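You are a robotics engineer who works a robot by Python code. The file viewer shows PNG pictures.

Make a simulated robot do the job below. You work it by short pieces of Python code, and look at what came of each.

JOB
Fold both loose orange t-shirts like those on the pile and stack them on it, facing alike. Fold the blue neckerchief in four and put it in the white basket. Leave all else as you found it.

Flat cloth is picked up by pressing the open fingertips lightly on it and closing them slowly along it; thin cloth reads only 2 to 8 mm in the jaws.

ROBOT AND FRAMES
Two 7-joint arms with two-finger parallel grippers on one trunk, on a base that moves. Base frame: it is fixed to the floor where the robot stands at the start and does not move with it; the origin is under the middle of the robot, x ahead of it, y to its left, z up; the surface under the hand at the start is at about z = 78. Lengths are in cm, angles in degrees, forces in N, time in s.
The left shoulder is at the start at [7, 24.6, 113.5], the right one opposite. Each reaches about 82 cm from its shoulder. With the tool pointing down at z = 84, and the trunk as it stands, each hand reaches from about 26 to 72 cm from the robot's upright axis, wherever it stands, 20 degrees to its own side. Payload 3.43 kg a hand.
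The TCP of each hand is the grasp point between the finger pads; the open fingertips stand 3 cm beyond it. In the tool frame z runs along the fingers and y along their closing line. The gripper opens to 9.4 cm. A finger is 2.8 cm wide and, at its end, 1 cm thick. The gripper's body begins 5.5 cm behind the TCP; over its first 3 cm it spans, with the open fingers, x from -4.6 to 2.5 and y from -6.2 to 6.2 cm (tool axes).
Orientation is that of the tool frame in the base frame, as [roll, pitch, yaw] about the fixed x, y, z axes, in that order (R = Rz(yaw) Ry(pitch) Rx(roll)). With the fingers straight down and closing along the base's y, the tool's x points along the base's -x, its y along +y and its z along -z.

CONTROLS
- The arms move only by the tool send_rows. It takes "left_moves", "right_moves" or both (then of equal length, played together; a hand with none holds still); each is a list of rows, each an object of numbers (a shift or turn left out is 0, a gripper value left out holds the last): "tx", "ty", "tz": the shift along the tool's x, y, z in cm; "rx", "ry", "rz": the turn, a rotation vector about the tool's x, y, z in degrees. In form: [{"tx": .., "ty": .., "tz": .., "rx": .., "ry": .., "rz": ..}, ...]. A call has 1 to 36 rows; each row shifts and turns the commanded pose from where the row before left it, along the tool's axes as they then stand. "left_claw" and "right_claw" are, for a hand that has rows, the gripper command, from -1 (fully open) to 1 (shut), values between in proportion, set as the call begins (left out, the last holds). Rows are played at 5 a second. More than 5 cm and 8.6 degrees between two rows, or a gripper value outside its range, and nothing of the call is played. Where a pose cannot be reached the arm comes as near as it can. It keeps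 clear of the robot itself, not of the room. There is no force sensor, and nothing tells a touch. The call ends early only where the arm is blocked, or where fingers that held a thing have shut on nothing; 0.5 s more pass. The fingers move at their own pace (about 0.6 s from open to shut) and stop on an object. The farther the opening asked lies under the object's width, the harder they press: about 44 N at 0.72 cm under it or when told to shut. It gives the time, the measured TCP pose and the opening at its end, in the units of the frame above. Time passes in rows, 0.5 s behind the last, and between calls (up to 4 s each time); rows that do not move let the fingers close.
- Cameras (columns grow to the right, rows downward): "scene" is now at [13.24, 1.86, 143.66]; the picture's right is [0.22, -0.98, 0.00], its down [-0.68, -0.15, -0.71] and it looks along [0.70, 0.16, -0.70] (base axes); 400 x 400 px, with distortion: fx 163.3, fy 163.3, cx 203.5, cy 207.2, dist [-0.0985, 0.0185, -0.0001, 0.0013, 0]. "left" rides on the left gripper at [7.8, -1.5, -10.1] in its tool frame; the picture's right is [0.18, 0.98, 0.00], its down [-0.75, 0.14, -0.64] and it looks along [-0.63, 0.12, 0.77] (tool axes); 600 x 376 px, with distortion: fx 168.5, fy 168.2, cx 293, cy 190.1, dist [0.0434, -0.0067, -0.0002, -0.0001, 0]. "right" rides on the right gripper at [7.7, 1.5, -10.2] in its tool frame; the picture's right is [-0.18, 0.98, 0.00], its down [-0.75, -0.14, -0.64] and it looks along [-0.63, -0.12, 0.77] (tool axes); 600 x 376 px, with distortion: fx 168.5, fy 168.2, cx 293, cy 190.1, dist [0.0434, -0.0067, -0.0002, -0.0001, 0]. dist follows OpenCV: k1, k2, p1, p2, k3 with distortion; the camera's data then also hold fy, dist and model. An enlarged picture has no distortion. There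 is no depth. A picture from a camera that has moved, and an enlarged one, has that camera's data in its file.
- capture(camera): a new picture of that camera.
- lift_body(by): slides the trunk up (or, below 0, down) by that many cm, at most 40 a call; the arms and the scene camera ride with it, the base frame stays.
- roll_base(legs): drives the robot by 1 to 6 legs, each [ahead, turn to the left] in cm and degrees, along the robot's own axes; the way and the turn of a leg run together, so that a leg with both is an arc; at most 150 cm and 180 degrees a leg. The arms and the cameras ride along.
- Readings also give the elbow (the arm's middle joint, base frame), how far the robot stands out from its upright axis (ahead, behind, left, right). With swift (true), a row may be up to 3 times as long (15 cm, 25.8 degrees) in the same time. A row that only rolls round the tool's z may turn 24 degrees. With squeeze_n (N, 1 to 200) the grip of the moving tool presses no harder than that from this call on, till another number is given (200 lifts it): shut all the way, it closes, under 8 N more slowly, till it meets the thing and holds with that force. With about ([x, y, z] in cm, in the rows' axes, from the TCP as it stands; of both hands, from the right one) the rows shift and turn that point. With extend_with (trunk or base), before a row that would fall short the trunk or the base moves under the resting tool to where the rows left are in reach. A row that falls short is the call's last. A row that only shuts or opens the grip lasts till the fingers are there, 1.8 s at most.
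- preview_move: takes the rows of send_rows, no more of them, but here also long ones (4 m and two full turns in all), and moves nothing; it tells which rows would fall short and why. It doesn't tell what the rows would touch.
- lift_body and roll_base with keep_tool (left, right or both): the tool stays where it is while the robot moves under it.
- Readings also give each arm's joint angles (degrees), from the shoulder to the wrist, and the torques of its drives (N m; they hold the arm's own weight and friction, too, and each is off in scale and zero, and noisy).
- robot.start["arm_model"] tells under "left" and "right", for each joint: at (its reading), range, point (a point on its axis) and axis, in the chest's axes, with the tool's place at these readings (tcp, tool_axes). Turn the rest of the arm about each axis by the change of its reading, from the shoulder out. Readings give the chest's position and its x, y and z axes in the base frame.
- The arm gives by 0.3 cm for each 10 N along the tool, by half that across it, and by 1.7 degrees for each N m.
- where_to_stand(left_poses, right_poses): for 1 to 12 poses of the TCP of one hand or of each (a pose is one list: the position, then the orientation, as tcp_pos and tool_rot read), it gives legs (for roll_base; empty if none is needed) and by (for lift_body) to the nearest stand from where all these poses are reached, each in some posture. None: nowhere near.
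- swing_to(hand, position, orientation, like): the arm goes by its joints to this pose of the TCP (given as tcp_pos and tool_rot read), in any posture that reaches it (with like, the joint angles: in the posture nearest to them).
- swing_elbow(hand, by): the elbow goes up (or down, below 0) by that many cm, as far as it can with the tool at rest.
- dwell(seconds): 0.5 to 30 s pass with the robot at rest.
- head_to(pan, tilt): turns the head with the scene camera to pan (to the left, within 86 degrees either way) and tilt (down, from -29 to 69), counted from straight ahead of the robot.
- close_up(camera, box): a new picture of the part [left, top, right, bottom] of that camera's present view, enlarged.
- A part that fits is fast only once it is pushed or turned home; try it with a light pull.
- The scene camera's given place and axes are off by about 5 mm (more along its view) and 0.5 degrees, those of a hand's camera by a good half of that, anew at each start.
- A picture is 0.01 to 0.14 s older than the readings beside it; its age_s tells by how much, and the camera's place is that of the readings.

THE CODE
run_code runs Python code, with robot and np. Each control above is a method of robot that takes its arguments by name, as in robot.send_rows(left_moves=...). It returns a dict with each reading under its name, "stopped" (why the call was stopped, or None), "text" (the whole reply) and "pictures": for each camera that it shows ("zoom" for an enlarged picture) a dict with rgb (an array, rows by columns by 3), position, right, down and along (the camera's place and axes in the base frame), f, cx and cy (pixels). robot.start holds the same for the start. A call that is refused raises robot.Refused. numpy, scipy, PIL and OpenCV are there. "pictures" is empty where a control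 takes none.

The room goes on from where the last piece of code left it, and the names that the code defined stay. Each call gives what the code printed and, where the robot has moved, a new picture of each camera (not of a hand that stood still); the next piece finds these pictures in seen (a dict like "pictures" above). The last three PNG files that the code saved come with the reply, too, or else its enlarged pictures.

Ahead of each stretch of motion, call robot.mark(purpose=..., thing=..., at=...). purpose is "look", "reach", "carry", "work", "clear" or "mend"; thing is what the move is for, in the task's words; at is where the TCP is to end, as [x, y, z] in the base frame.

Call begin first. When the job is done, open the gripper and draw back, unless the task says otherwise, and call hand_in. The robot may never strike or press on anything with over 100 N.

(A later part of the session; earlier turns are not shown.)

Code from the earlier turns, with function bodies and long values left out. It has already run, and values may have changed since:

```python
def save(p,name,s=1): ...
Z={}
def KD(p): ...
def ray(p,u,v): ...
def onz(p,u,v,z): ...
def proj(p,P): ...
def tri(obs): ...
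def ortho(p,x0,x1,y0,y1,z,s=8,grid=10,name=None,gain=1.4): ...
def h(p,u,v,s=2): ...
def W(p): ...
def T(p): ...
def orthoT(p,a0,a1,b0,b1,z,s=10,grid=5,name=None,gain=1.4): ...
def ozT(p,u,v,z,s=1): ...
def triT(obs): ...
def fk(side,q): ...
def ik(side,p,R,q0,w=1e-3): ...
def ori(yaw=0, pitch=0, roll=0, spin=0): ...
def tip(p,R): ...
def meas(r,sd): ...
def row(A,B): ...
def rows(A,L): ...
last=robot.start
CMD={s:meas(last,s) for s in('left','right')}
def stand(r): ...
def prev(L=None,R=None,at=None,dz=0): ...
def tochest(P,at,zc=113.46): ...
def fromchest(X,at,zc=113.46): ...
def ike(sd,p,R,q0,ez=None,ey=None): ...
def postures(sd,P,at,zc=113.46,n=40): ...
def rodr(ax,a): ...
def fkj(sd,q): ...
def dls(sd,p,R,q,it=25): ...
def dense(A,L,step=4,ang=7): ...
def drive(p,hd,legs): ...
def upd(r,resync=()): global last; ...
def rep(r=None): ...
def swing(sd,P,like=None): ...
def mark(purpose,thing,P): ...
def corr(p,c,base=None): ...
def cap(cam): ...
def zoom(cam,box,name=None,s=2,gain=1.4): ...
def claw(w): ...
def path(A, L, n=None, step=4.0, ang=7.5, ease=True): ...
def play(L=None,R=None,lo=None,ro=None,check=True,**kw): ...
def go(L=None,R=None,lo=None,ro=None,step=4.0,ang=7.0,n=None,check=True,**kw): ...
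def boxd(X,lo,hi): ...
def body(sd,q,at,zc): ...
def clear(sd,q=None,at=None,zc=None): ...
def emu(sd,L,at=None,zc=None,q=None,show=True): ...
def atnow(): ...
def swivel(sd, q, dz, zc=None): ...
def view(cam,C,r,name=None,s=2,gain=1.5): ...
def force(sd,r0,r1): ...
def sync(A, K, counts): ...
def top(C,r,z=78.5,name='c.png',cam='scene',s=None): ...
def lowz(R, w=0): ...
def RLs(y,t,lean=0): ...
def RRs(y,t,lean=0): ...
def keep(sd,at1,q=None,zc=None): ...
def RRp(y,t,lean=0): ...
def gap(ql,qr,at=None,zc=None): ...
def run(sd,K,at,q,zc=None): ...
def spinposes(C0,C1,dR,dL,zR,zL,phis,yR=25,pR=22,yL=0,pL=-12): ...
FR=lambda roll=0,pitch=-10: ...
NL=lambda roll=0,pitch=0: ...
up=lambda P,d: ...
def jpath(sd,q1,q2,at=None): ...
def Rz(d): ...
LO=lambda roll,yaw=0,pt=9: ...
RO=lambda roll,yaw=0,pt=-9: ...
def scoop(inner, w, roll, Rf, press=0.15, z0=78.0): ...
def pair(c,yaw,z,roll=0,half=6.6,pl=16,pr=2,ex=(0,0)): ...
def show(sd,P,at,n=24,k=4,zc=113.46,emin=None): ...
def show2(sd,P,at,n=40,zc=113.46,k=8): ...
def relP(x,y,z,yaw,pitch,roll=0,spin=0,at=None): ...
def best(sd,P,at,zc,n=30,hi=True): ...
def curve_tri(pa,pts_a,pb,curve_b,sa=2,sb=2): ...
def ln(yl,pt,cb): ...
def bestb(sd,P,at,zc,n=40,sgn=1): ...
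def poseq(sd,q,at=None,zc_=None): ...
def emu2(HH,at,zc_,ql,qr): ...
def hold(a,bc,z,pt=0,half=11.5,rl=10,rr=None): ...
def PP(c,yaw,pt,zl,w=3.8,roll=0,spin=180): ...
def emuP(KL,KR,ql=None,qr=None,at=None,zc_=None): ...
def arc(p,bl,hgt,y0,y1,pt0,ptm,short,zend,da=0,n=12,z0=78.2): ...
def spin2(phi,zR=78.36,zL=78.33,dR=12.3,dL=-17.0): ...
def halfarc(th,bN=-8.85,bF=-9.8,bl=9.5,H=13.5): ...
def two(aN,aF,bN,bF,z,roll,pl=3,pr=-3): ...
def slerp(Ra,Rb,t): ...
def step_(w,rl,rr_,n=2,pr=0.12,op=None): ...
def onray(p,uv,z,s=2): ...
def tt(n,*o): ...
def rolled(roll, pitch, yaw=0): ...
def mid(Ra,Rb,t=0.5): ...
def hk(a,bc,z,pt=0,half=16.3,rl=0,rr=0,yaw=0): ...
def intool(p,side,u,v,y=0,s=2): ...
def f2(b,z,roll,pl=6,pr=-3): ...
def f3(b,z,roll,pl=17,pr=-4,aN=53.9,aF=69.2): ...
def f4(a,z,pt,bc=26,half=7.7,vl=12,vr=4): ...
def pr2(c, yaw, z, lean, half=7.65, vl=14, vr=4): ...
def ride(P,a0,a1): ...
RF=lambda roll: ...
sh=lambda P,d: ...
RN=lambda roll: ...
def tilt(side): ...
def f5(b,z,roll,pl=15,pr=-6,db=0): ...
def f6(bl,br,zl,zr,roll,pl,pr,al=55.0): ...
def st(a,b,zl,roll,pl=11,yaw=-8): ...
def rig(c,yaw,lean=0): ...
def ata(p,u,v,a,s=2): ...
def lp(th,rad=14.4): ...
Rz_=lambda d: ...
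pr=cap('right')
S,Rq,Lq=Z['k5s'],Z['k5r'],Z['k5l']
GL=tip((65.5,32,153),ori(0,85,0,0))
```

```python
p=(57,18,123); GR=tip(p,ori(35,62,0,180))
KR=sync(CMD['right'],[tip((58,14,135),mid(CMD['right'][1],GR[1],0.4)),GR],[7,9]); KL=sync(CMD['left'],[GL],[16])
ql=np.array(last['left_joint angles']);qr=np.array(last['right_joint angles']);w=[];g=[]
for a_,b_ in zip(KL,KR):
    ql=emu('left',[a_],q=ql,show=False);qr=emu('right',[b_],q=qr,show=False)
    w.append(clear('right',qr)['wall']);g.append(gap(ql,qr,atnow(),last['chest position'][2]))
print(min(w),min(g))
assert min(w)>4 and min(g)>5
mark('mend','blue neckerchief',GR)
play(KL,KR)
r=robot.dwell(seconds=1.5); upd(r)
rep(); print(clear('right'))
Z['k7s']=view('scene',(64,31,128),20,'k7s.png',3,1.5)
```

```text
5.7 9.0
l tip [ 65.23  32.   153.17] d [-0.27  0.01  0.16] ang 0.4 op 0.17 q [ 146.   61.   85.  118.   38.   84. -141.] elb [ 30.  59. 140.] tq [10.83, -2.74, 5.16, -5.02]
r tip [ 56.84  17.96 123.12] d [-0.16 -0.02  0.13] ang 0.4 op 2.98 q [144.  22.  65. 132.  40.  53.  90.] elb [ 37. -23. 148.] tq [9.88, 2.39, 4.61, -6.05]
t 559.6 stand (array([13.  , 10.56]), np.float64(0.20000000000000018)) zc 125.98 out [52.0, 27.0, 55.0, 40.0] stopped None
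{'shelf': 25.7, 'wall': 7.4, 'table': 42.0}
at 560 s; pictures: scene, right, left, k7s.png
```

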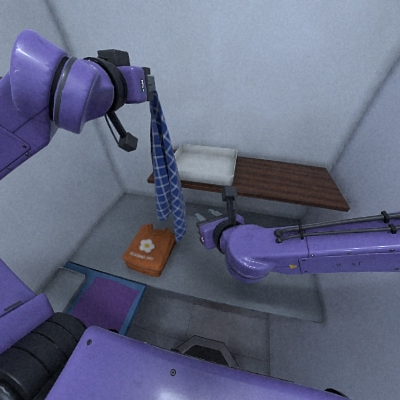

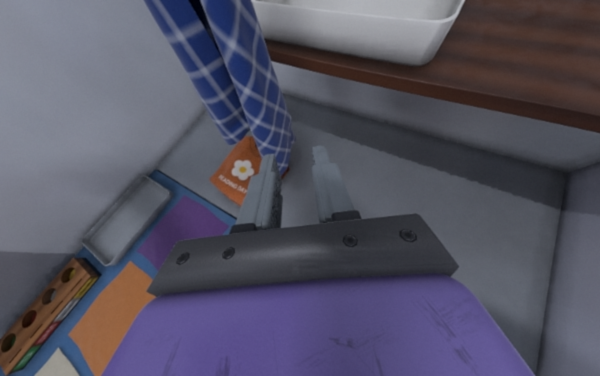

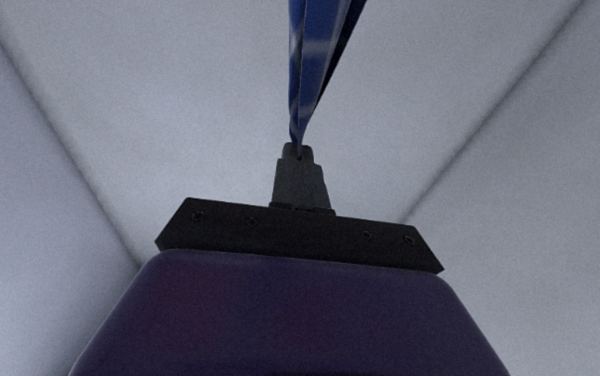

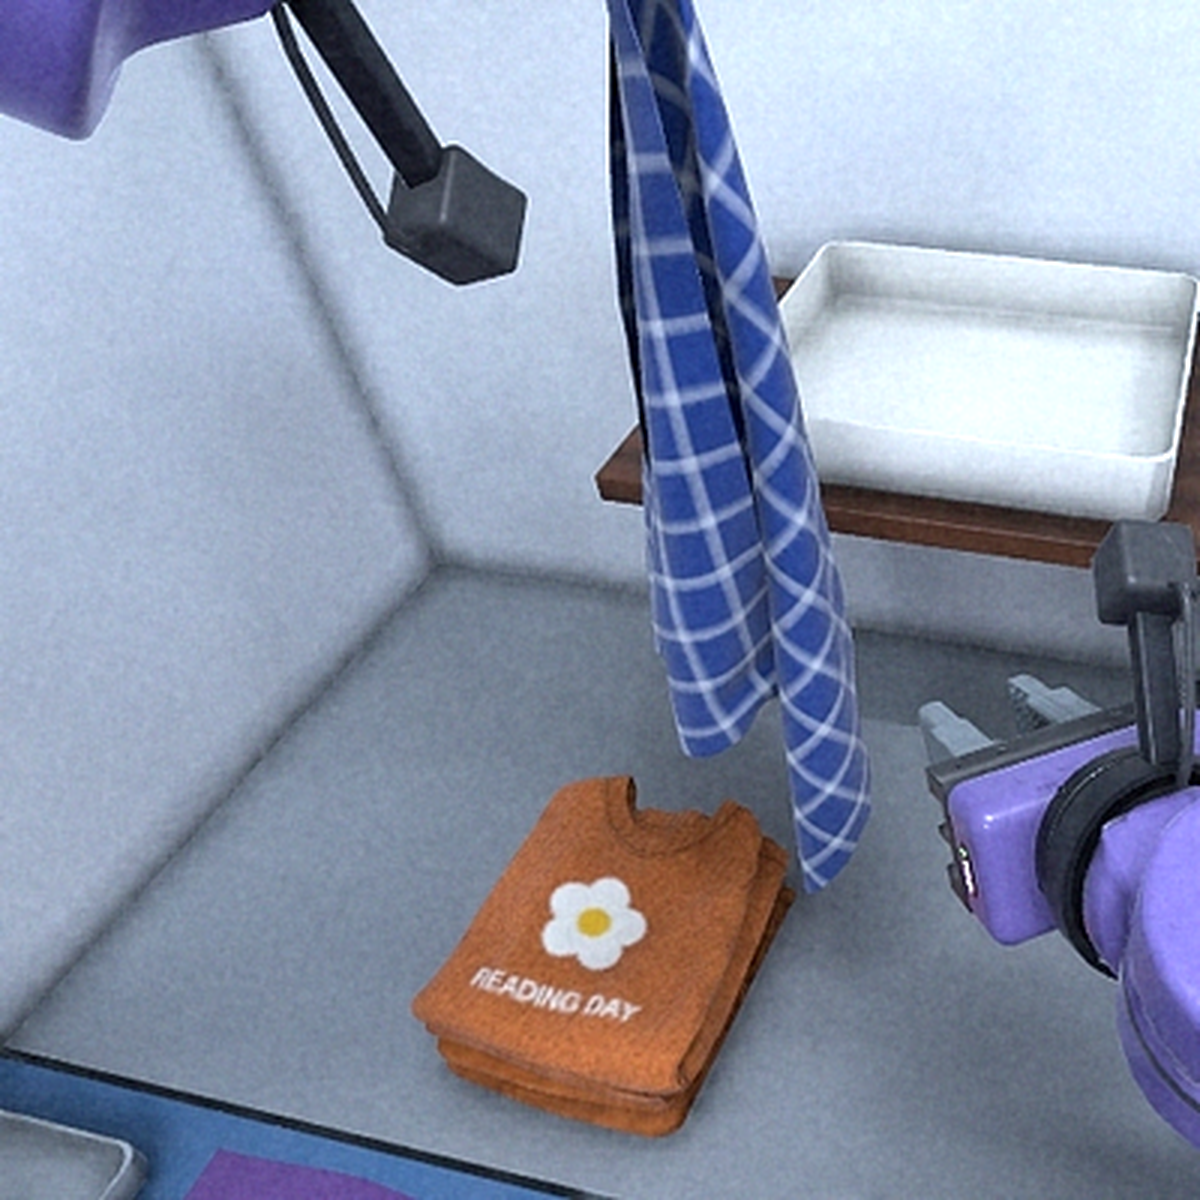

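```python
Z['k8s']=zoom('scene',[140,165,200,225],'k8s.png',3,1.5)
Z['k8r']=zoom('right',[150,30,330,190],'k8r.png',2,2.0)
Z['k8l']=zoom('left',[230,0,390,170],'k8l.png',2,3.0)
```

```text
at 561 s; pictures: k8s.png, k8r.png, k8l.png
```

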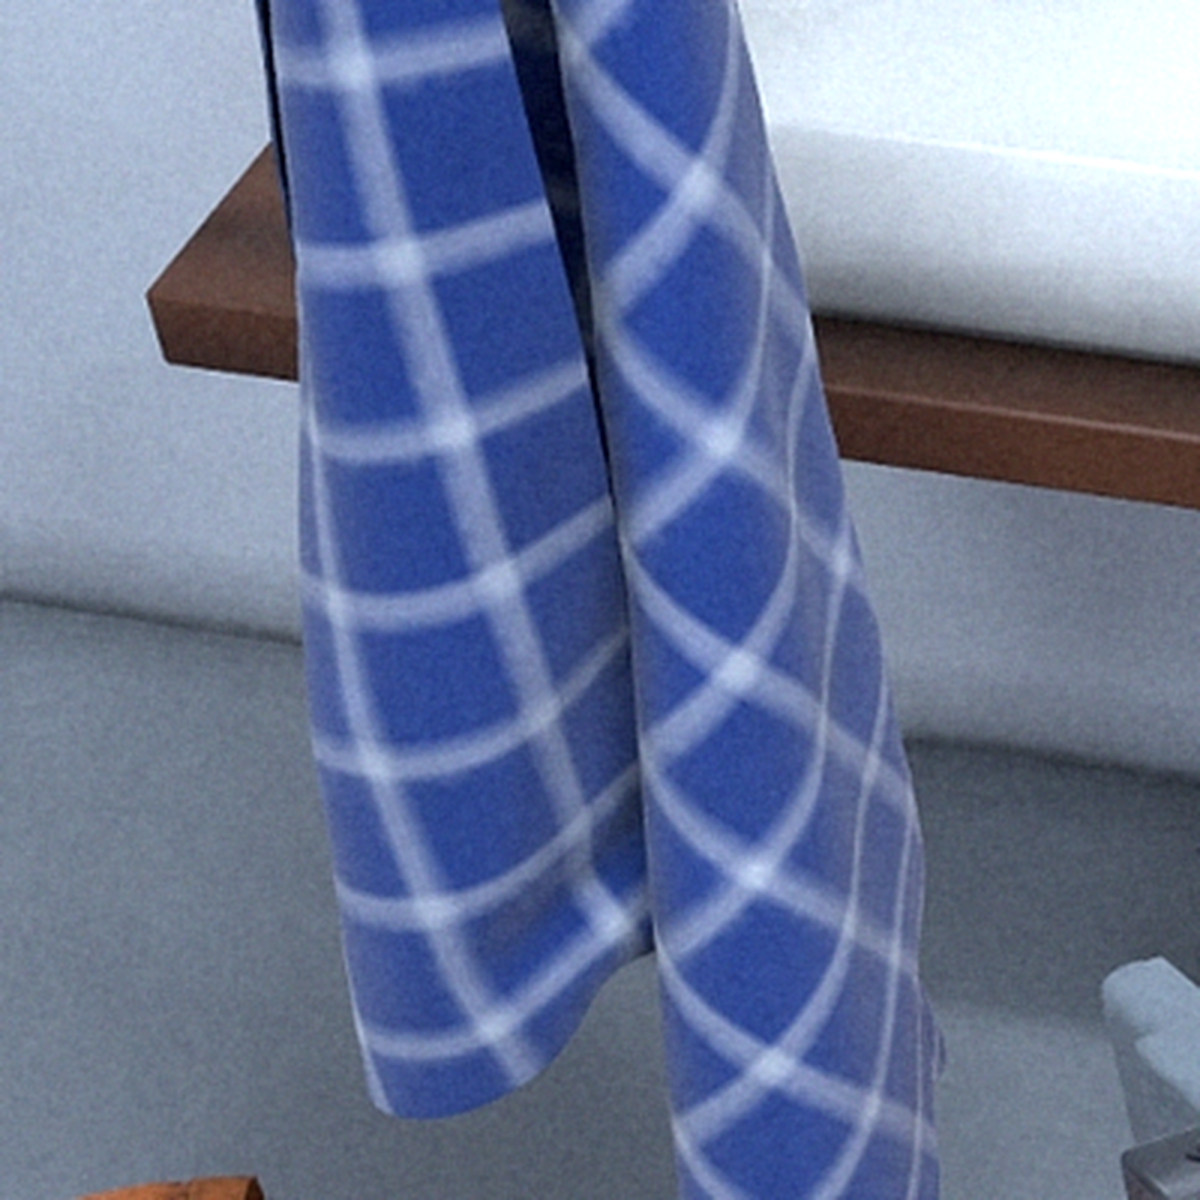

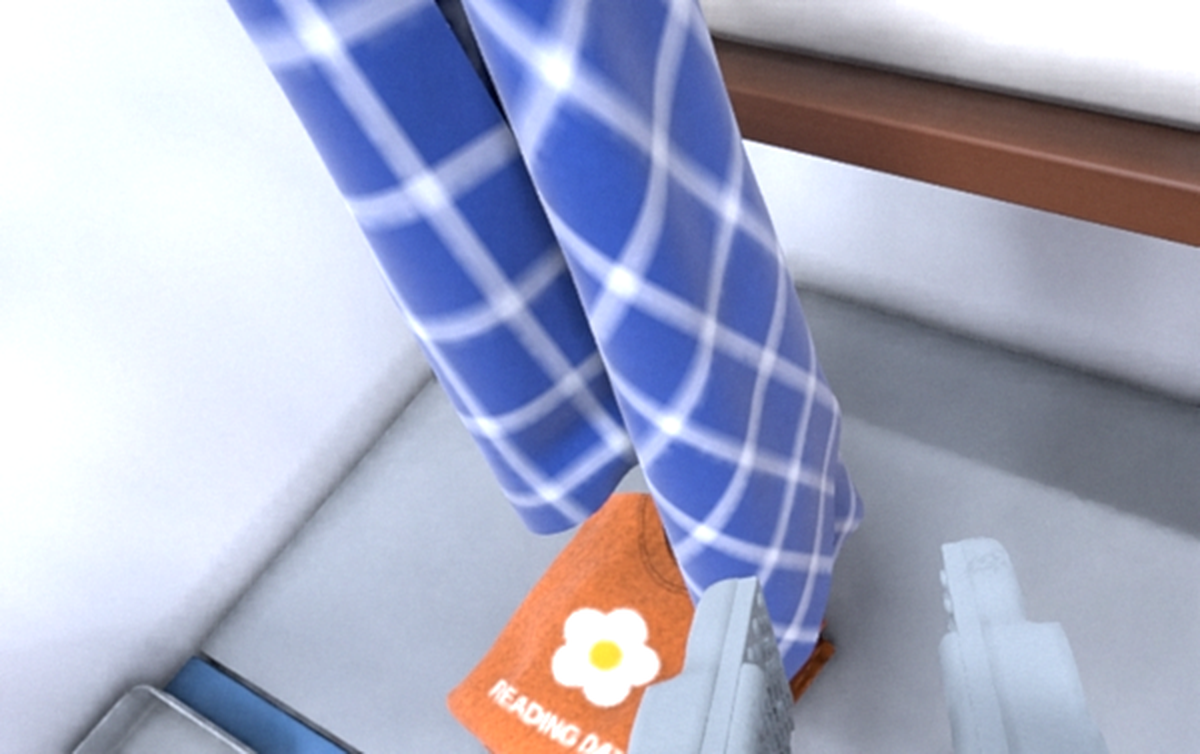

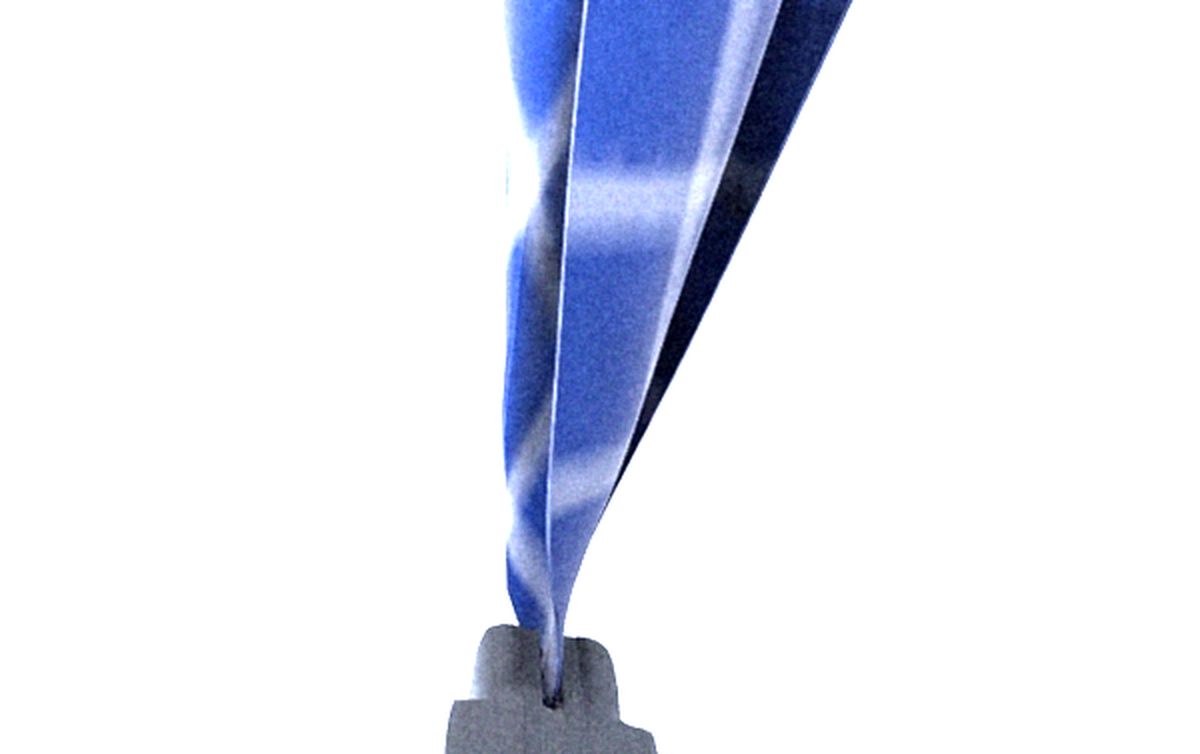

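```python
S,Rq=Z['k8s'],Z['k8r']
def t2(n,s_,r_):
    X,e=triT([h(S,*s_,3),h(Rq,*r_,2)]); print(n,np.round(X,1),np.round(e,2)); return X
for n,s_,r_ in [('1/13',(605,920),(622,443)),('1/12',(575,845),(570,385)),('1/11',(540,715),(508,305)),('1/10',(495,585),(425,193)),('1/9',(452,435),(320,35)),
 ('2/13',(492,1030),(548,493)),('2/12',(432,915),(487,428)),('2/11',(378,765),(420,335)),('e10',(608,510),(508,135)),
 ('m1',(722,440),(556,68)),('m2',(737,672),(622,283)),('m3',(757,872),(672,425)),('m4',(775,1068),(705,535))]: t2(n,s_,r_)
Z['k9s']=zoom('scene',[130,100,200,170],'k9s.png',3,1.5)
Z['k9r']=zoom('right',[110,0,290,110],'k9r.png',2,2.0)
```

```text
1/13 [ 63.1  32.  115.5] [0.15 0.15]
1/12 [ 62.3  31.9 118.4] [0.36 0.36]
1/11 [ 62.   31.8 121.7] [0.25 0.25]
1/10 [ 61.7  31.9 124.8] [0.3 0.3]
1/9 [ 61.6  32.  127.8] [0.34 0.34]
2/13 [ 60.2  33.1 115.4] [0.26 0.26]
2/12 [ 60.1  33.6 118.3] [0.25 0.25]
2/11 [ 60.5  34.1 121.4] [0.19 0.19]
e10 [ 63.6  30.6 125.1] [0.31 0.31]
m1 [ 64.   28.6 126.4] [0.3 0.3]
m2 [ 63.4  28.8 122. ] [0.27 0.27]
m3 [ 63.   28.8 117.5] [0.21 0.21]
m4 [ 62.2  28.7 113.2] [0.19 0.19]
at 561 s; pictures: k9s.png, k9r.png
```

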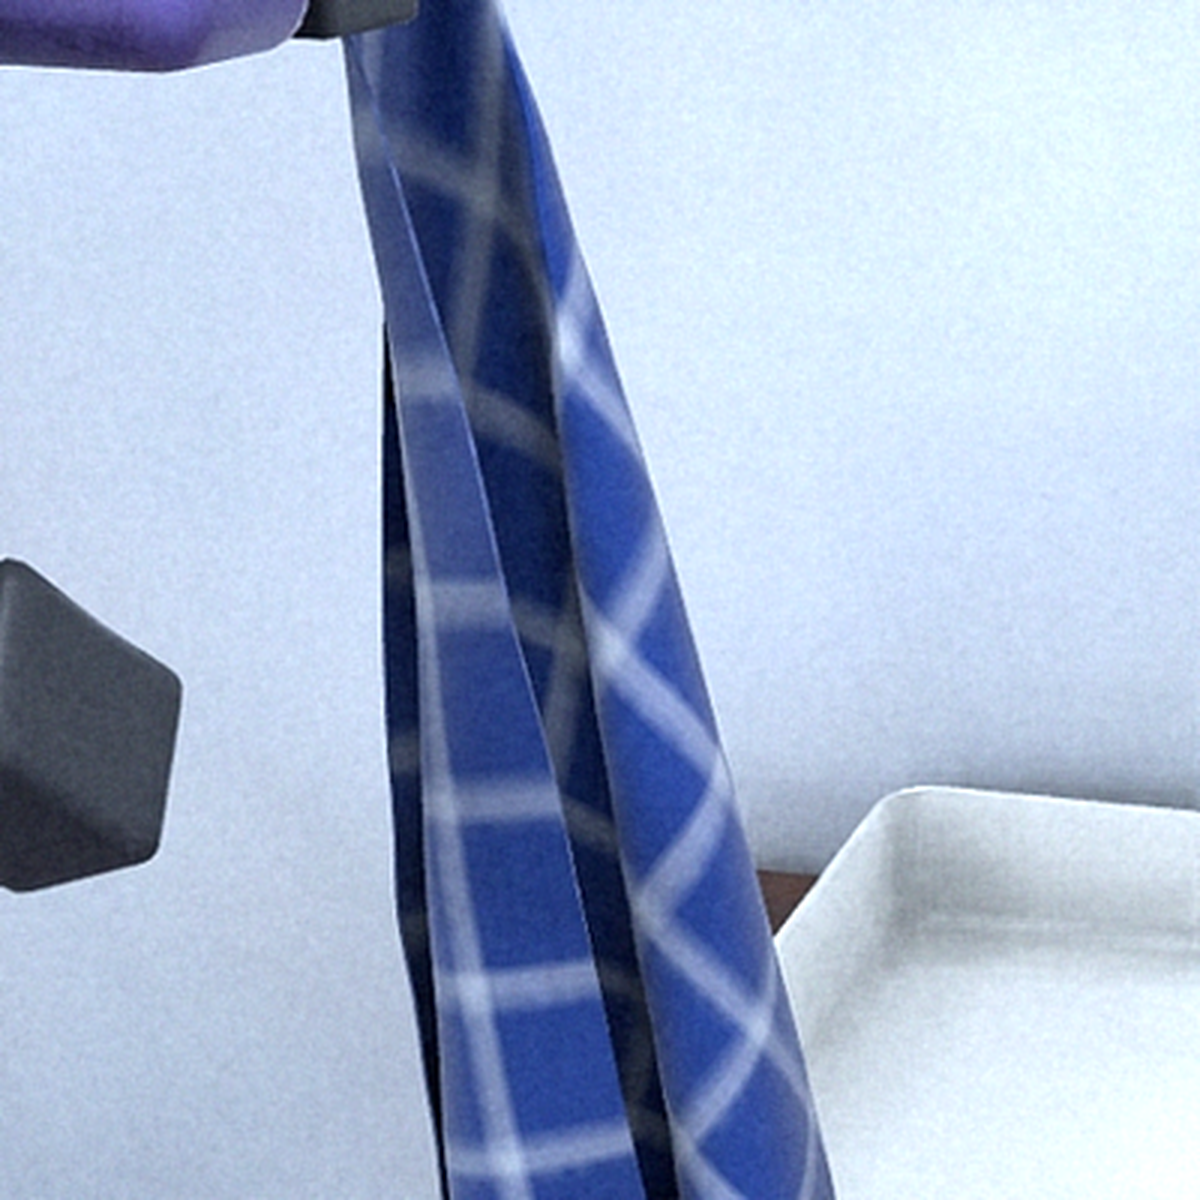

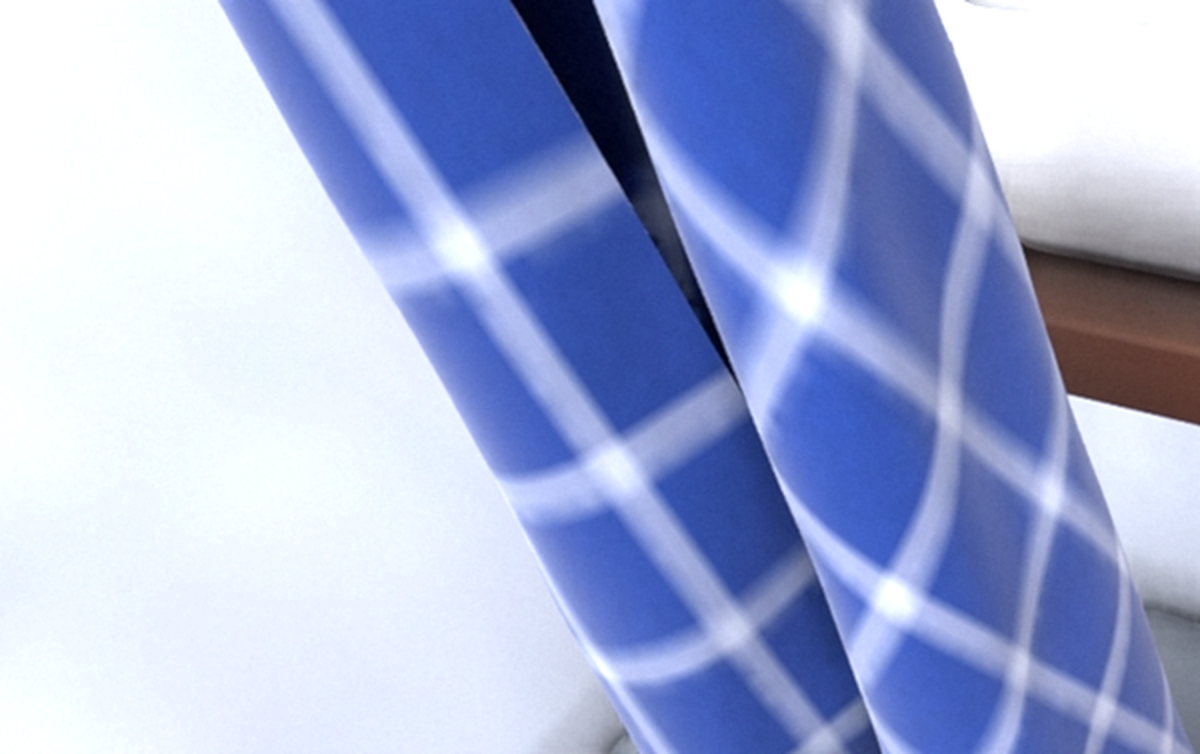

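```python
S9,R9,L8=Z['k9s'],Z['k9r'],Z['k8l']
def t3(n,*o):
    X,e=triT([h(p,u,v,s) for p,u,v,s in o]); print(n,np.round(X,1),np.round(e,2)); return X
t3('e9',(S,585,372,3),(R9,603,160,2)); t3('e10',(S,608,510,3),(R9,740,392,2))
t3('1/9',(S,452,435,3),(R9,462,250,2)); t3('1/10',(S,495,585,3),(R9,618,470,2))
# which stripes are seen by the left camera
for v_s in [(385,150),(458,380),(508,605),(563,802),(594,980),(632,1140)]:
    print(v_s,[ata(S9,*v_s,a,3) for a in (62.5,63.5)])
for v_l in [(556,500),(568,200)]:
    print(v_l,[ata(L8,*v_l,a,2) for a in (62.5,63.5)])
t3('eA',(S9,385,150,3),(L8,552,500,2)); t3('eB',(S9,458,380,3),(L8,568,200,2))
t3('eA2',(S9,458,380,3),(L8,552,500,2)); t3('eB2',(S9,385,150,3),(L8,568,200,2))
```

```text
e9 [ 63.2  30.3 128.2] [0.34 0.34]
e10 [ 63.8  30.7 124.9] [0.3 0.3]
1/9 [ 61.6  32.  127.8] [0.31 0.31]
1/10 [ 61.8  32.  124.7] [0.31 0.31]
(385, 150) [array([ 62.5,  31.3, 148.8]), array([ 63.5,  31.9, 148.6])]
(458, 380) [array([ 62.5,  30.9, 146. ]), array([ 63.5,  31.5, 145.7])]
(508, 605) [array([ 62.5,  30.8, 142.9]), array([ 63.5,  31.3, 142.5])]
(563, 802) [array([ 62.5,  30.5, 139.9]), array([ 63.5,  31. , 139.5])]
(594, 980) [array([ 62.5,  30.6, 136.9]), array([ 63.5,  31.1, 136.3])]
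(632, 1140) [array([ 62.5,  30.4, 133.9]), array([ 63.5,  30.9, 133.3])]
(556, 500) [array([ 62.5,  31.6, 149. ]), array([ 63.5,  31.6, 149.2])]
(568, 200) [array([ 62.5,  31. , 146. ]), array([ 63.5,  31.1, 145.9])]
eA [ 62.4  31.4 148.9] [0.14 0.14]
eB [ 62.7  31.  145.9] [0. 0.]
eA2 [ 59.5  30.3 147.6] [1.2 1.2]
eB2 [ 63.4  31.5 147.2] [1.4 1.4]
at 561 s; pictures: none, as the robot has not moved
```

```python
def chk(KL,KR,ql=None,qr=None):
    ql=np.array(last['left_joint angles']) if ql is None else ql; qr=np.array(last['right_joint angles']) if qr is None else qr
    w=[];g=[];e=[];s=[]
    zc=last['chest position'][2]
    for i in range(len(KL or KR)):
        if KL: ql=emu('left',[KL[i]],q=ql,show=False); e.append(np.linalg.norm(poseq('left',ql,atnow(),zc)[0]-KL[i][0]))
        if KR: qr=emu('right',[KR[i]],q=qr,show=False); e.append(np.linalg.norm(poseq('right',qr,atnow(),zc)[0]-KR[i][0]))
        c=clear('right',qr); w.append(c['wall']); s.append(min(c['shelf'],clear('left',ql)['shelf'])); g.append(gap(ql,qr,atnow(),zc))
    print('wall',min(w),'gap',min(g),'shelf',min(s),'err',round(max(e),1),np.round(ql),np.round(qr)); return ql,qr
for yw,pt in [(65,80),(72,80),(72,88),(80,80)]:
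    Rg=ori(yw,pt,0,180); E=np.array([62.8,30.75,139.])
    P=tip(E-2.0*Rg[:,2],Rg); G=tip(E+2.4*Rg[:,2],Rg); G2=tip([61.5,33,116],Rg)
    K=sync(CMD['right'],[P,G,G2],[7,3,9])
    print(yw,pt,'every row is in reach' in robot.preview_move(right_moves=rows(CMD['right'],K))['text']); ql,qr=chk(None,K[:10]); chk(None,K[10:],ql,qr)
```

```text
65 80 True
wall 5.6 gap 4.1 shelf 23.7 err 0.0 [ 146.   61.   85.  118.   38.   84. -141.] [132.  13.  72.  94.  62.   8.  66.]
wall 10.1 gap 4.6 shelf 13.7 err 0.0 [ 146.   61.   85.  118.   38.   84. -141.] [ 83.  18.  87. 105.   2.  28.  69.]
72 80 True
wall 5.1 gap 5.0 shelf 23.1 err 0.0 [ 146.   61.   85.  118.   38.   84. -141.] [119.  16.  84.  91. 105.  14.   7.]
wall 10.9 gap 5.4 shelf 12.4 err 0.0 [ 146.   61.   85.  118.   38.   84. -141.] [124.   1.  47. 102. 138. -36.   7.]
72 88 True
wall 4.5 gap 6.4 shelf 22.0 err 0.0 [ 146.   61.   85.  118.   38.   84. -141.] [119.  17.  81.  94.  35.   3.  80.]
wall 9.4 gap 6.6 shelf 12.1 err 0.0 [ 146.   61.   85.  118.   38.   84. -141.] [ 70.  19.  95. 101.   1.  12.  65.]
80 80 True
wall 4.5 gap 5.9 shelf 22.4 err 0.0 [ 146.   61.   85.  118.   38.   84. -141.] [107.  15.  97.  86. 115.  27. -23.]
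wall 9.7 gap 6.3 shelf 10.8 err 0.0 [ 146.   61.   85.  118.   38.   84. -141.] [ 87.  18.  83.  97. 108.   3. -23.]
at 561 s; pictures: scene
```

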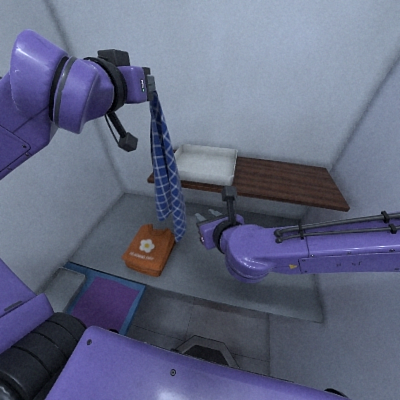

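```python
for yw,pt,z in [(58,78,138),(58,72,137),(62,72,136),(55,80,139),(60,76,137.5)]:
    Rg=ori(yw,pt,0,180); E=np.array([62.85,30.75,z])
    P=tip(E-2.0*Rg[:,2],Rg); G=tip(E+2.4*Rg[:,2],Rg); G2=tip([61.5,33,116],ori(62,78,0,180))
    K=sync(CMD['right'],[P,G,G2],[7,3,9])
    print(yw,pt,'every row is in reach' in robot.preview_move(right_moves=rows(CMD['right'],K))['text']); ql,qr=chk(None,K[:10]); chk(None,K[10:],ql,qr)
```

```text
58 78 True
wall 6.4 gap 3.7 shelf 23.8 err 0.0 [ 146.   61.   85.  118.   38.   84. -141.] [132.  12.  74.  96.  50.  20.  73.]
wall 11.0 gap 4.2 shelf 14.4 err 0.0 [ 146.   61.   85.  118.   38.   84. -141.] [ 92.  16.  80. 106.  -2.  33.  80.]
58 72 True
wall 6.5 gap 3.2 shelf 23.7 err 0.0 [ 146.   61.   85.  118.   38.   84. -141.] [135.  10.  72.  94.  74.  21.  53.]
wall 10.9 gap 4.3 shelf 14.3 err 0.0 [ 146.   61.   85.  118.   38.   84. -141.] [ 90.  16.  81. 106.  -1.  33.  78.]
62 72 True
wall 6.3 gap 4.3 shelf 22.5 err 0.0 [ 146.   61.   85.  118.   38.   84. -141.] [133.  11.  71.  94.  83.  16.  44.]
wall 10.8 gap 5.3 shelf 14.2 err 0.0 [ 146.   61.   85.  118.   38.   84. -141.] [ 89.  16.  83. 106.   0.  33.  74.]
55 80 True
wall 6.5 gap 3.0 shelf 24.6 err 0.0 [ 146.   61.   85.  118.   38.   84. -141.] [132.  12.  75.  97.  42.  25.  79.]
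wall 11.2 gap 3.5 shelf 14.4 err 0.0 [ 146.   61.   85.  118.   38.   84. -141.] [ 94.  15.  78. 106.  -4.  32.  85.]
60 76 True
wall 6.3 gap 3.8 shelf 23.4 err 0.0 [ 146.   61.   85.  118.   38.   84. -141.] [133.  12.  72.  95.  62.  17.  65.]
wall 10.9 gap 4.5 shelf 14.3 err 0.0 [ 146.   61.   85.  118.   38.   84. -141.] [ 90.  16.  81. 106.  -1.  33.  77.]
at 561 s; pictures: scene
```

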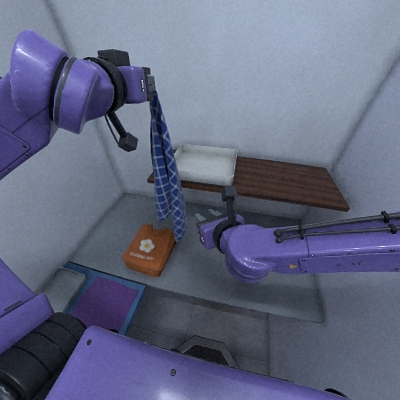

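```python
Rg=ori(62,75,0,180); E=np.array([62.9,30.75,136.5])
lf=np.array([-np.sin(np.radians(62)),np.cos(np.radians(62)),0])
P=tip(E-2.2*Rg[:,2]+0.9*lf,Rg); G=tip(E+2.4*Rg[:,2]+0.9*lf,Rg)
K=sync(CMD['right'],[tip([58.5,22,130],mid(CMD['right'][1],Rg,0.55)),P],[4,4])
chk(None,K)
mark('mend','blue neckerchief',G)
play(None,K,ro=2.8)
rep()
Z['k10s']=view('scene',(63,31,137),7,'k10s.png',2,1.5)
Z['k10r']=zoom('right',[210,40,390,200],'k10r.png',2,2.0)
```

```text
wall 4.6 gap 5.4 shelf 24.8 err 0.0 [ 146.   61.   85.  118.   38.   84. -141.] [143.  17.  66. 105.  63.  10.  72.]
l tip [ 65.22  31.93 153.18] d [-0.28 -0.06  0.17] ang 0.4 op 0.17 q [ 146.   61.   85.  118.   38.   84. -141.] elb [ 30.  59. 140.] tq [11.1, -3.77, 5.15, -5.43]
r tip [ 60.95  29.11 137.25] d [-0.16 -0.18  0.17] ang 0.3 op 2.7 q [142.  17.  67. 104.  61.  11.  73.] elb [ 38. -20. 148.] tq [11.8, 4.17, 5.71, -6.9]
t 562.8 stand (array([13.  , 10.56]), np.float64(0.20000000000000018)) zc 126.02 out [52.0, 27.0, 55.0, 37.0] stopped None
at 564 s; pictures: scene, right, k10s.png, k10r.png
```

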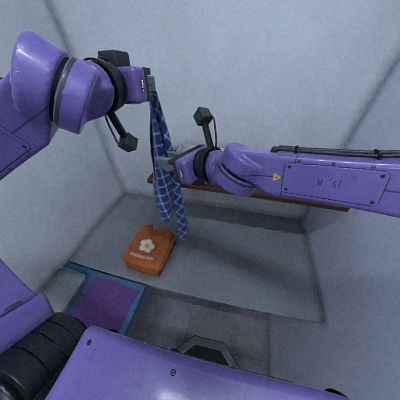

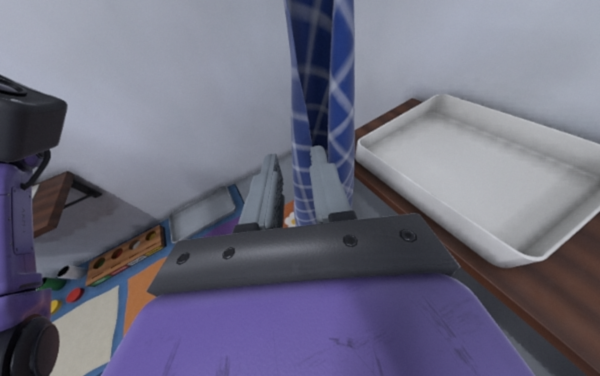

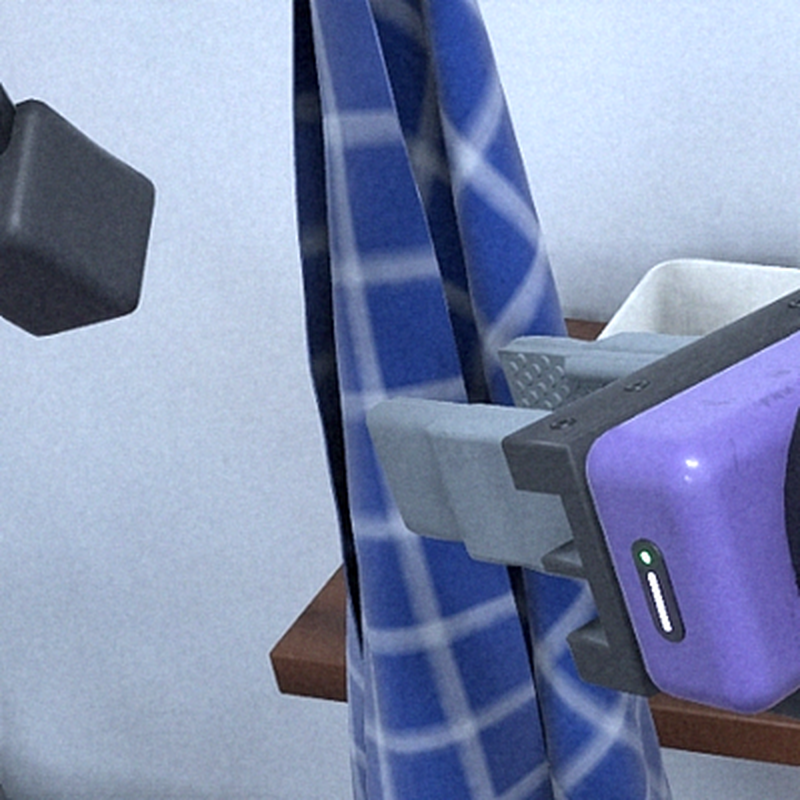

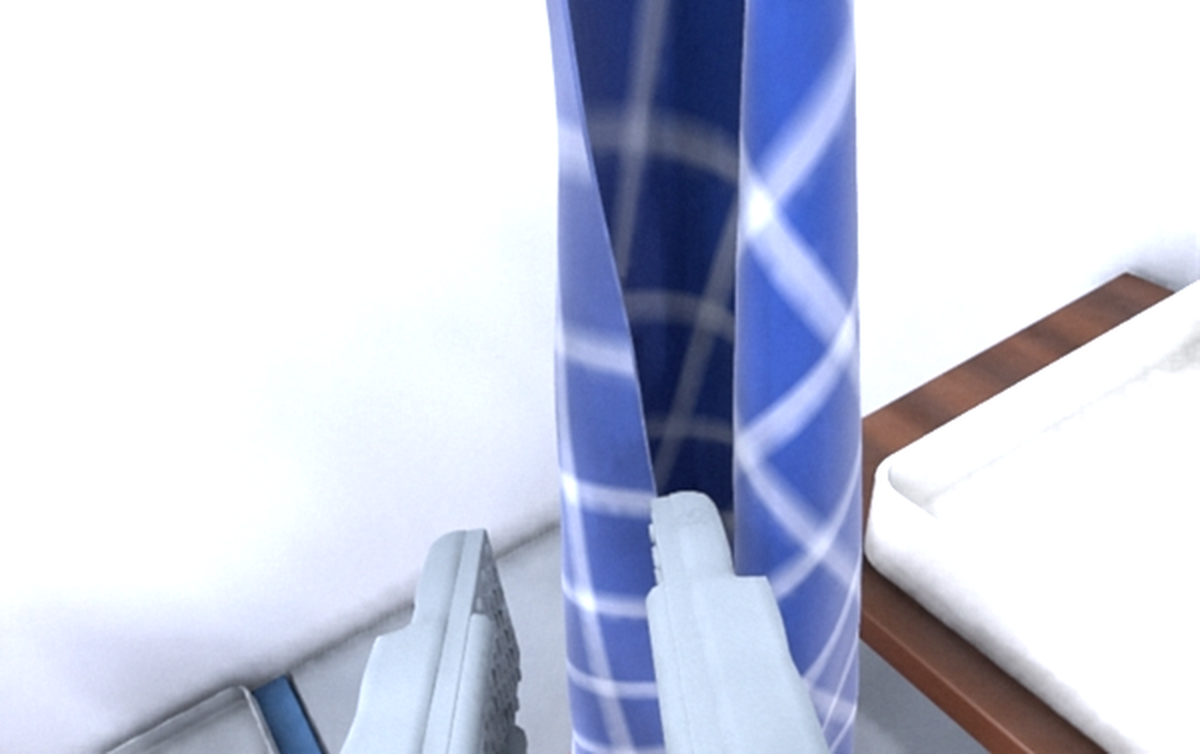

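```python
P1=tip(E+[0,0,1.2]-0.3*Rg[:,2]+0.35*lf,Rg); G=tip(E+[0,0,1.2]+2.6*Rg[:,2]+0.5*lf,Rg)
K=sync(CMD['right'],[P1,G],[2,3])
chk(None,K)
play(None,K)
rep()
Z['k11s']=view('scene',(63,31,137),7,'k11s.png',2,1.5)
Z['k11r']=zoom('right',[210,60,390,220],'k11r.png',2,2.0)
```

```text
wall 11.2 gap 3.6 shelf 23.7 err 0.0 [ 146.   61.   85.  118.   38.   84. -141.] [143.   7.  63.  94.  70.   5.  72.]
l tip [ 65.23  32.02 153.17] d [-0.27  0.02  0.16] ang 0.3 op 0.17 q [ 146.   61.   85.  118.   38.   84. -141.] elb [ 30.  59. 140.] tq [10.23, -2.64, 4.48, -4.88]
r tip [ 63.45  33.1  137.17] d [-0.21 -0.1   0.14] ang 0.4 op 2.7 q [142.   7.  64.  93.  68.   6.  72.] elb [ 39. -15. 148.] tq [12.41, 5.9, 5.12, -7.25]
t 565.7 stand (array([13.  , 10.56]), np.float64(0.20000000000000018)) zc 126.02 out [52.0, 27.0, 55.0, 32.0] stopped None
at 566 s; pictures: scene, right, k11s.png, k11r.png
```

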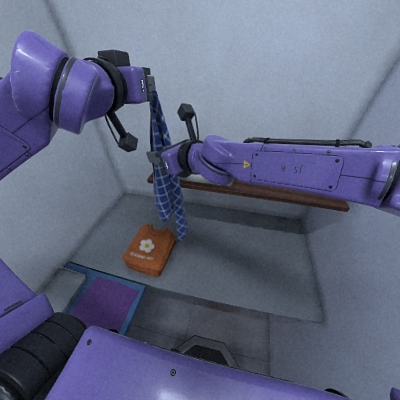

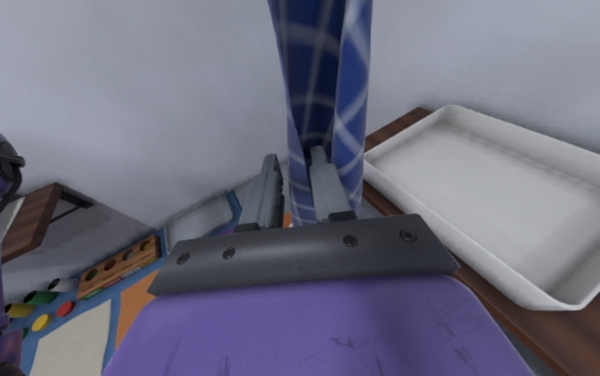

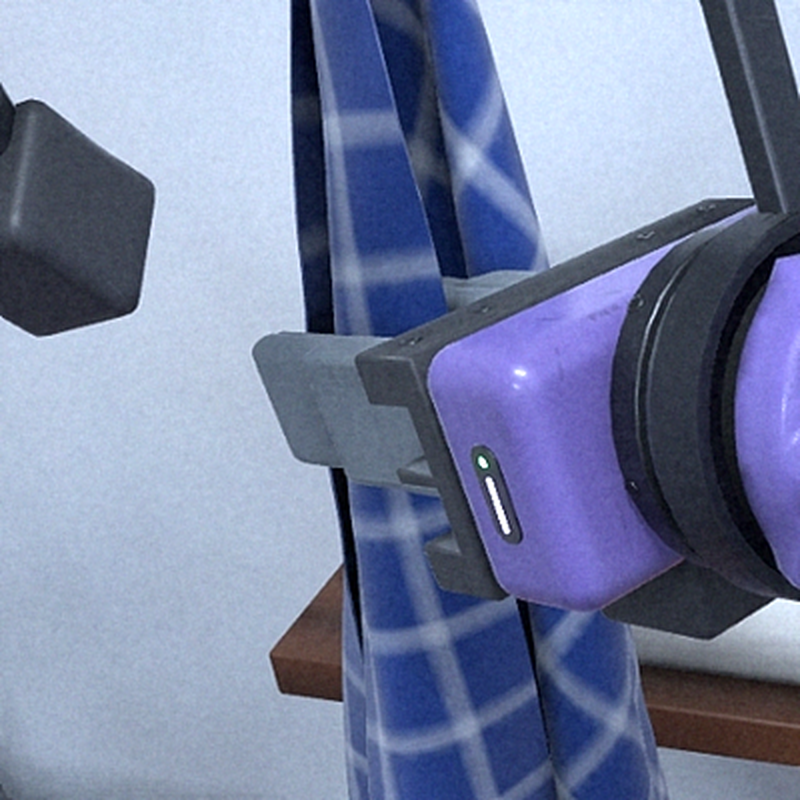

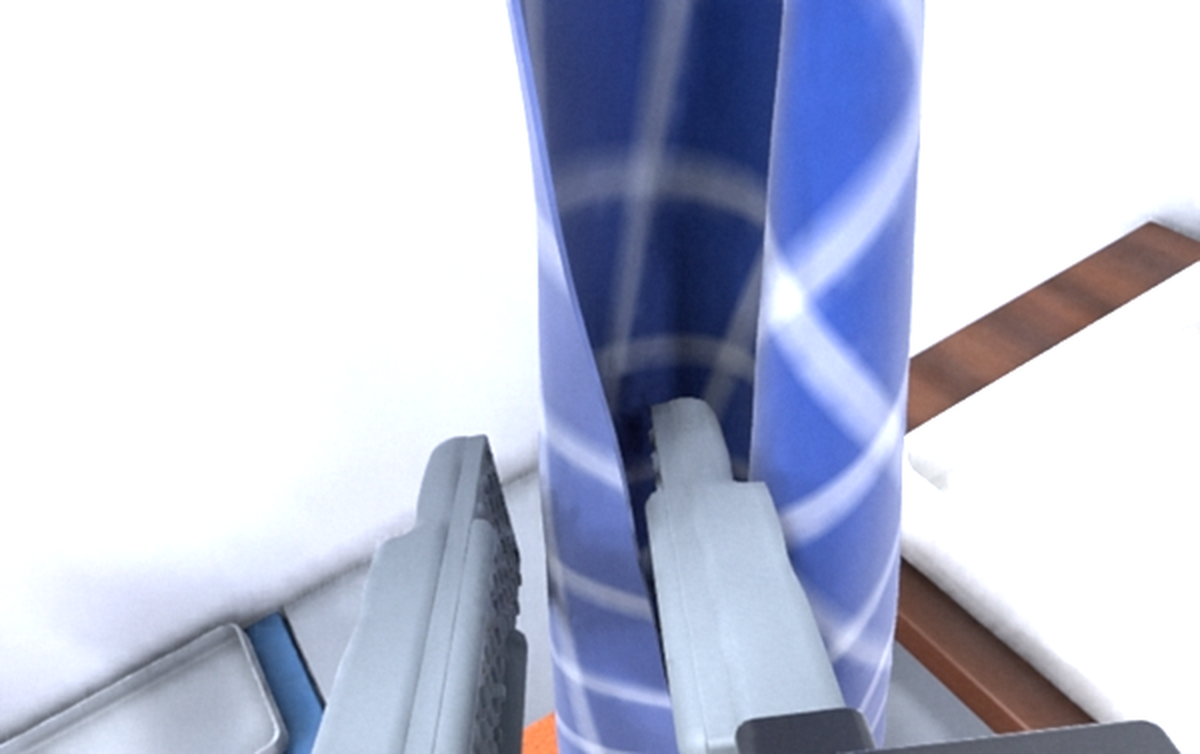

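```python
G1=tip([62.9,33.4,129],ori(60,77,0,180)); G2=tip([62.0,33.4,116.8],ori(58,82,0,180))
K=sync(CMD['right'],[G1,G2],[5,7])
chk(None,K)
mark('mend','blue neckerchief',G2)
play(None,K,ro=1.4)
rep()
Z['k12s']=view('scene',(62,32,117),7,'k12s.png',2,1.5)
Z['k12r']=zoom('right',[210,60,390,220],'k12r.png',2,2.0)
```

```text
wall 11.8 gap 4.6 shelf 14.8 err 0.0 [ 146.   61.   85.  118.   38.   84. -141.] [ 89.  14.  81. 106. -12.  39.  84.]
l tip [ 65.25  32.   153.16] d [-0.25  0.01  0.15] ang 0.4 op 0.17 q [ 146.   61.   85.  118.   38.   84. -141.] elb [ 30.  59. 140.] tq [10.71, -2.64, 5.47, -4.73]
r tip [ 61.93  33.28 116.93] d [-0.09 -0.11  0.12] ang 0.4 op 1.29 q [ 89.  13.  81. 105. -12.  40.  83.] elb [ 49. -18. 125.] tq [14.73, -0.73, 8.55, -0.42]
t 569.3 stand (array([13.  , 10.56]), np.float64(0.20000000000000018)) zc 126.03 out [52.0, 27.0, 55.0, 34.0] stopped None
at 570 s; pictures: scene, right, k12s.png, k12r.png
```

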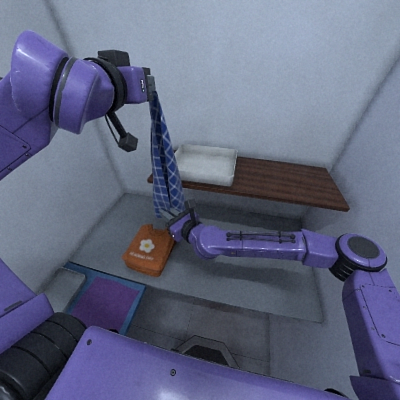

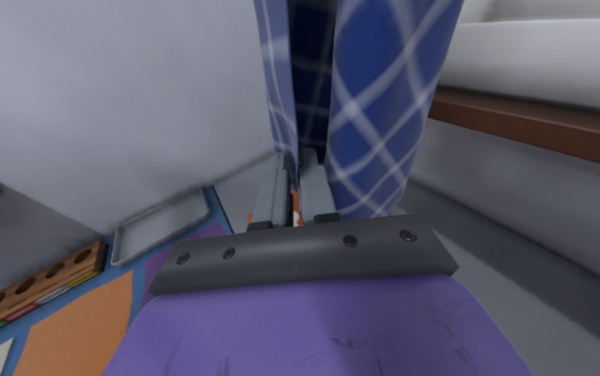

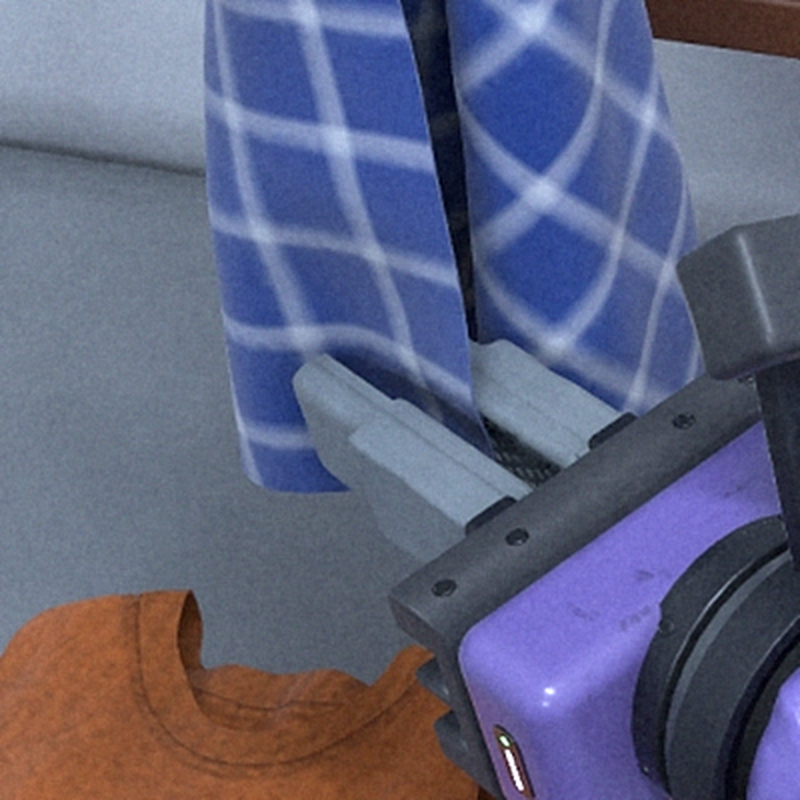

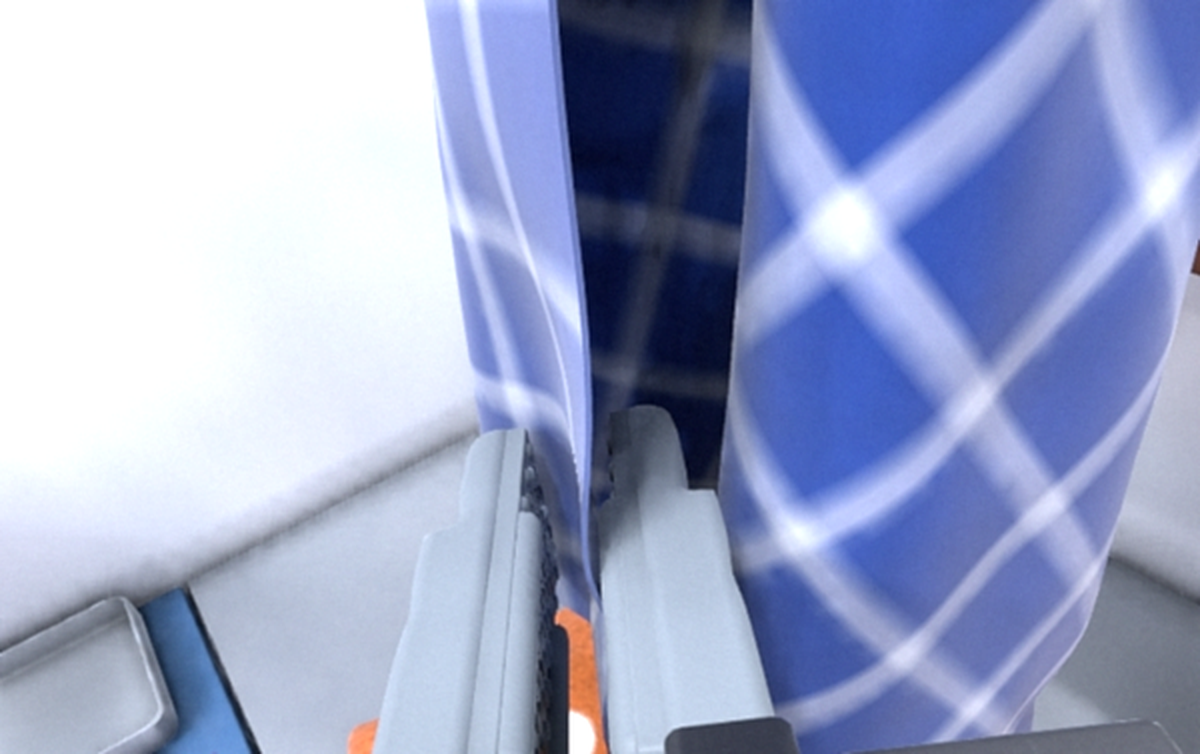

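```python
Pm,Rm=meas(last,'right'); tipm=Pm+3*Rm[:,2]
def ontool(p,u,v,s,y,tipm,Rm):
    o=T(p['position']); d=ozT(p,u,v,50,s)-o
    t=(y-Rm[:,1]@(o-tipm))/(Rm[:,1]@d); X=o+t*d; return np.round(X,1),np.round(Rm.T@(X-tipm),2)
S,Rq=Z['k12s'],Z['k12r']
for n,uv in [('e11',(456,280)),('e12',(469,398)),('efing',(490,452)),('1/12',(405,360))]:
    print(n,[ontool(S,*uv,2,y,tipm,Rm) for y in (0,0.5)])
X=t3('2/12',(S,305,335,2),(Rq,517,402,2)); print(Rm.T@(X-tipm))
X=t3('2/11',(S,262,232,2),(Rq,460,215,2)); print(Rm.T@(X-tipm))
X=t3('e11',(S,456,280,2),(Rq,583,325,2)); print(Rm.T@(X-tipm))
X=t3('1/11',(S,370,255,2),(Rq,540,275,2)); print(Rm.T@(X-tipm))
Z['k13r']=zoom('right',[270,150,330,215],'k13r.png',2,2.5)
```

```text
e11 [(array([ 59.7,  29.7, 122.6]), array([ 5.  , -0.  , -4.96])), (array([ 60.6,  30.2, 121.6]), array([ 4.2 ,  0.5 , -3.95]))]
e12 [(array([ 59.9,  30.1, 118.7]), array([ 1.25, -0.  , -3.96])), (array([ 60.8,  30.6, 117.7]), array([ 0.36,  0.5 , -2.93]))]
efing [(array([ 59.7,  29.7, 117.3]), array([-0.2 , -0.  , -4.19])), (array([ 60.6,  30.2, 116.2]), array([-1.14,  0.5 , -3.16]))]
1/12 [(array([ 61.2,  32.2, 118.1]), array([ 1.01, -0.  , -1.42])), (array([ 62.2,  32.8, 117.1]), array([ 0.11,  0.5 , -0.31]))]
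2/12 [ 61.9  35.  117.9] [0.18 0.18]
[ 1.18 -0.88  1.28]
2/11 [ 61.8  35.2 121.3] [0.27 0.27]
[ 4.55 -1.1   0.9 ]
e11 [ 61.   30.4 121.5] [0.25 0.25]
[ 4.15  0.79 -3.57]
1/11 [ 61.7  32.7 121.1] [0.25 0.25]
[ 4.08  0.18 -1.2 ]
at 570 s; pictures: k13r.png
```

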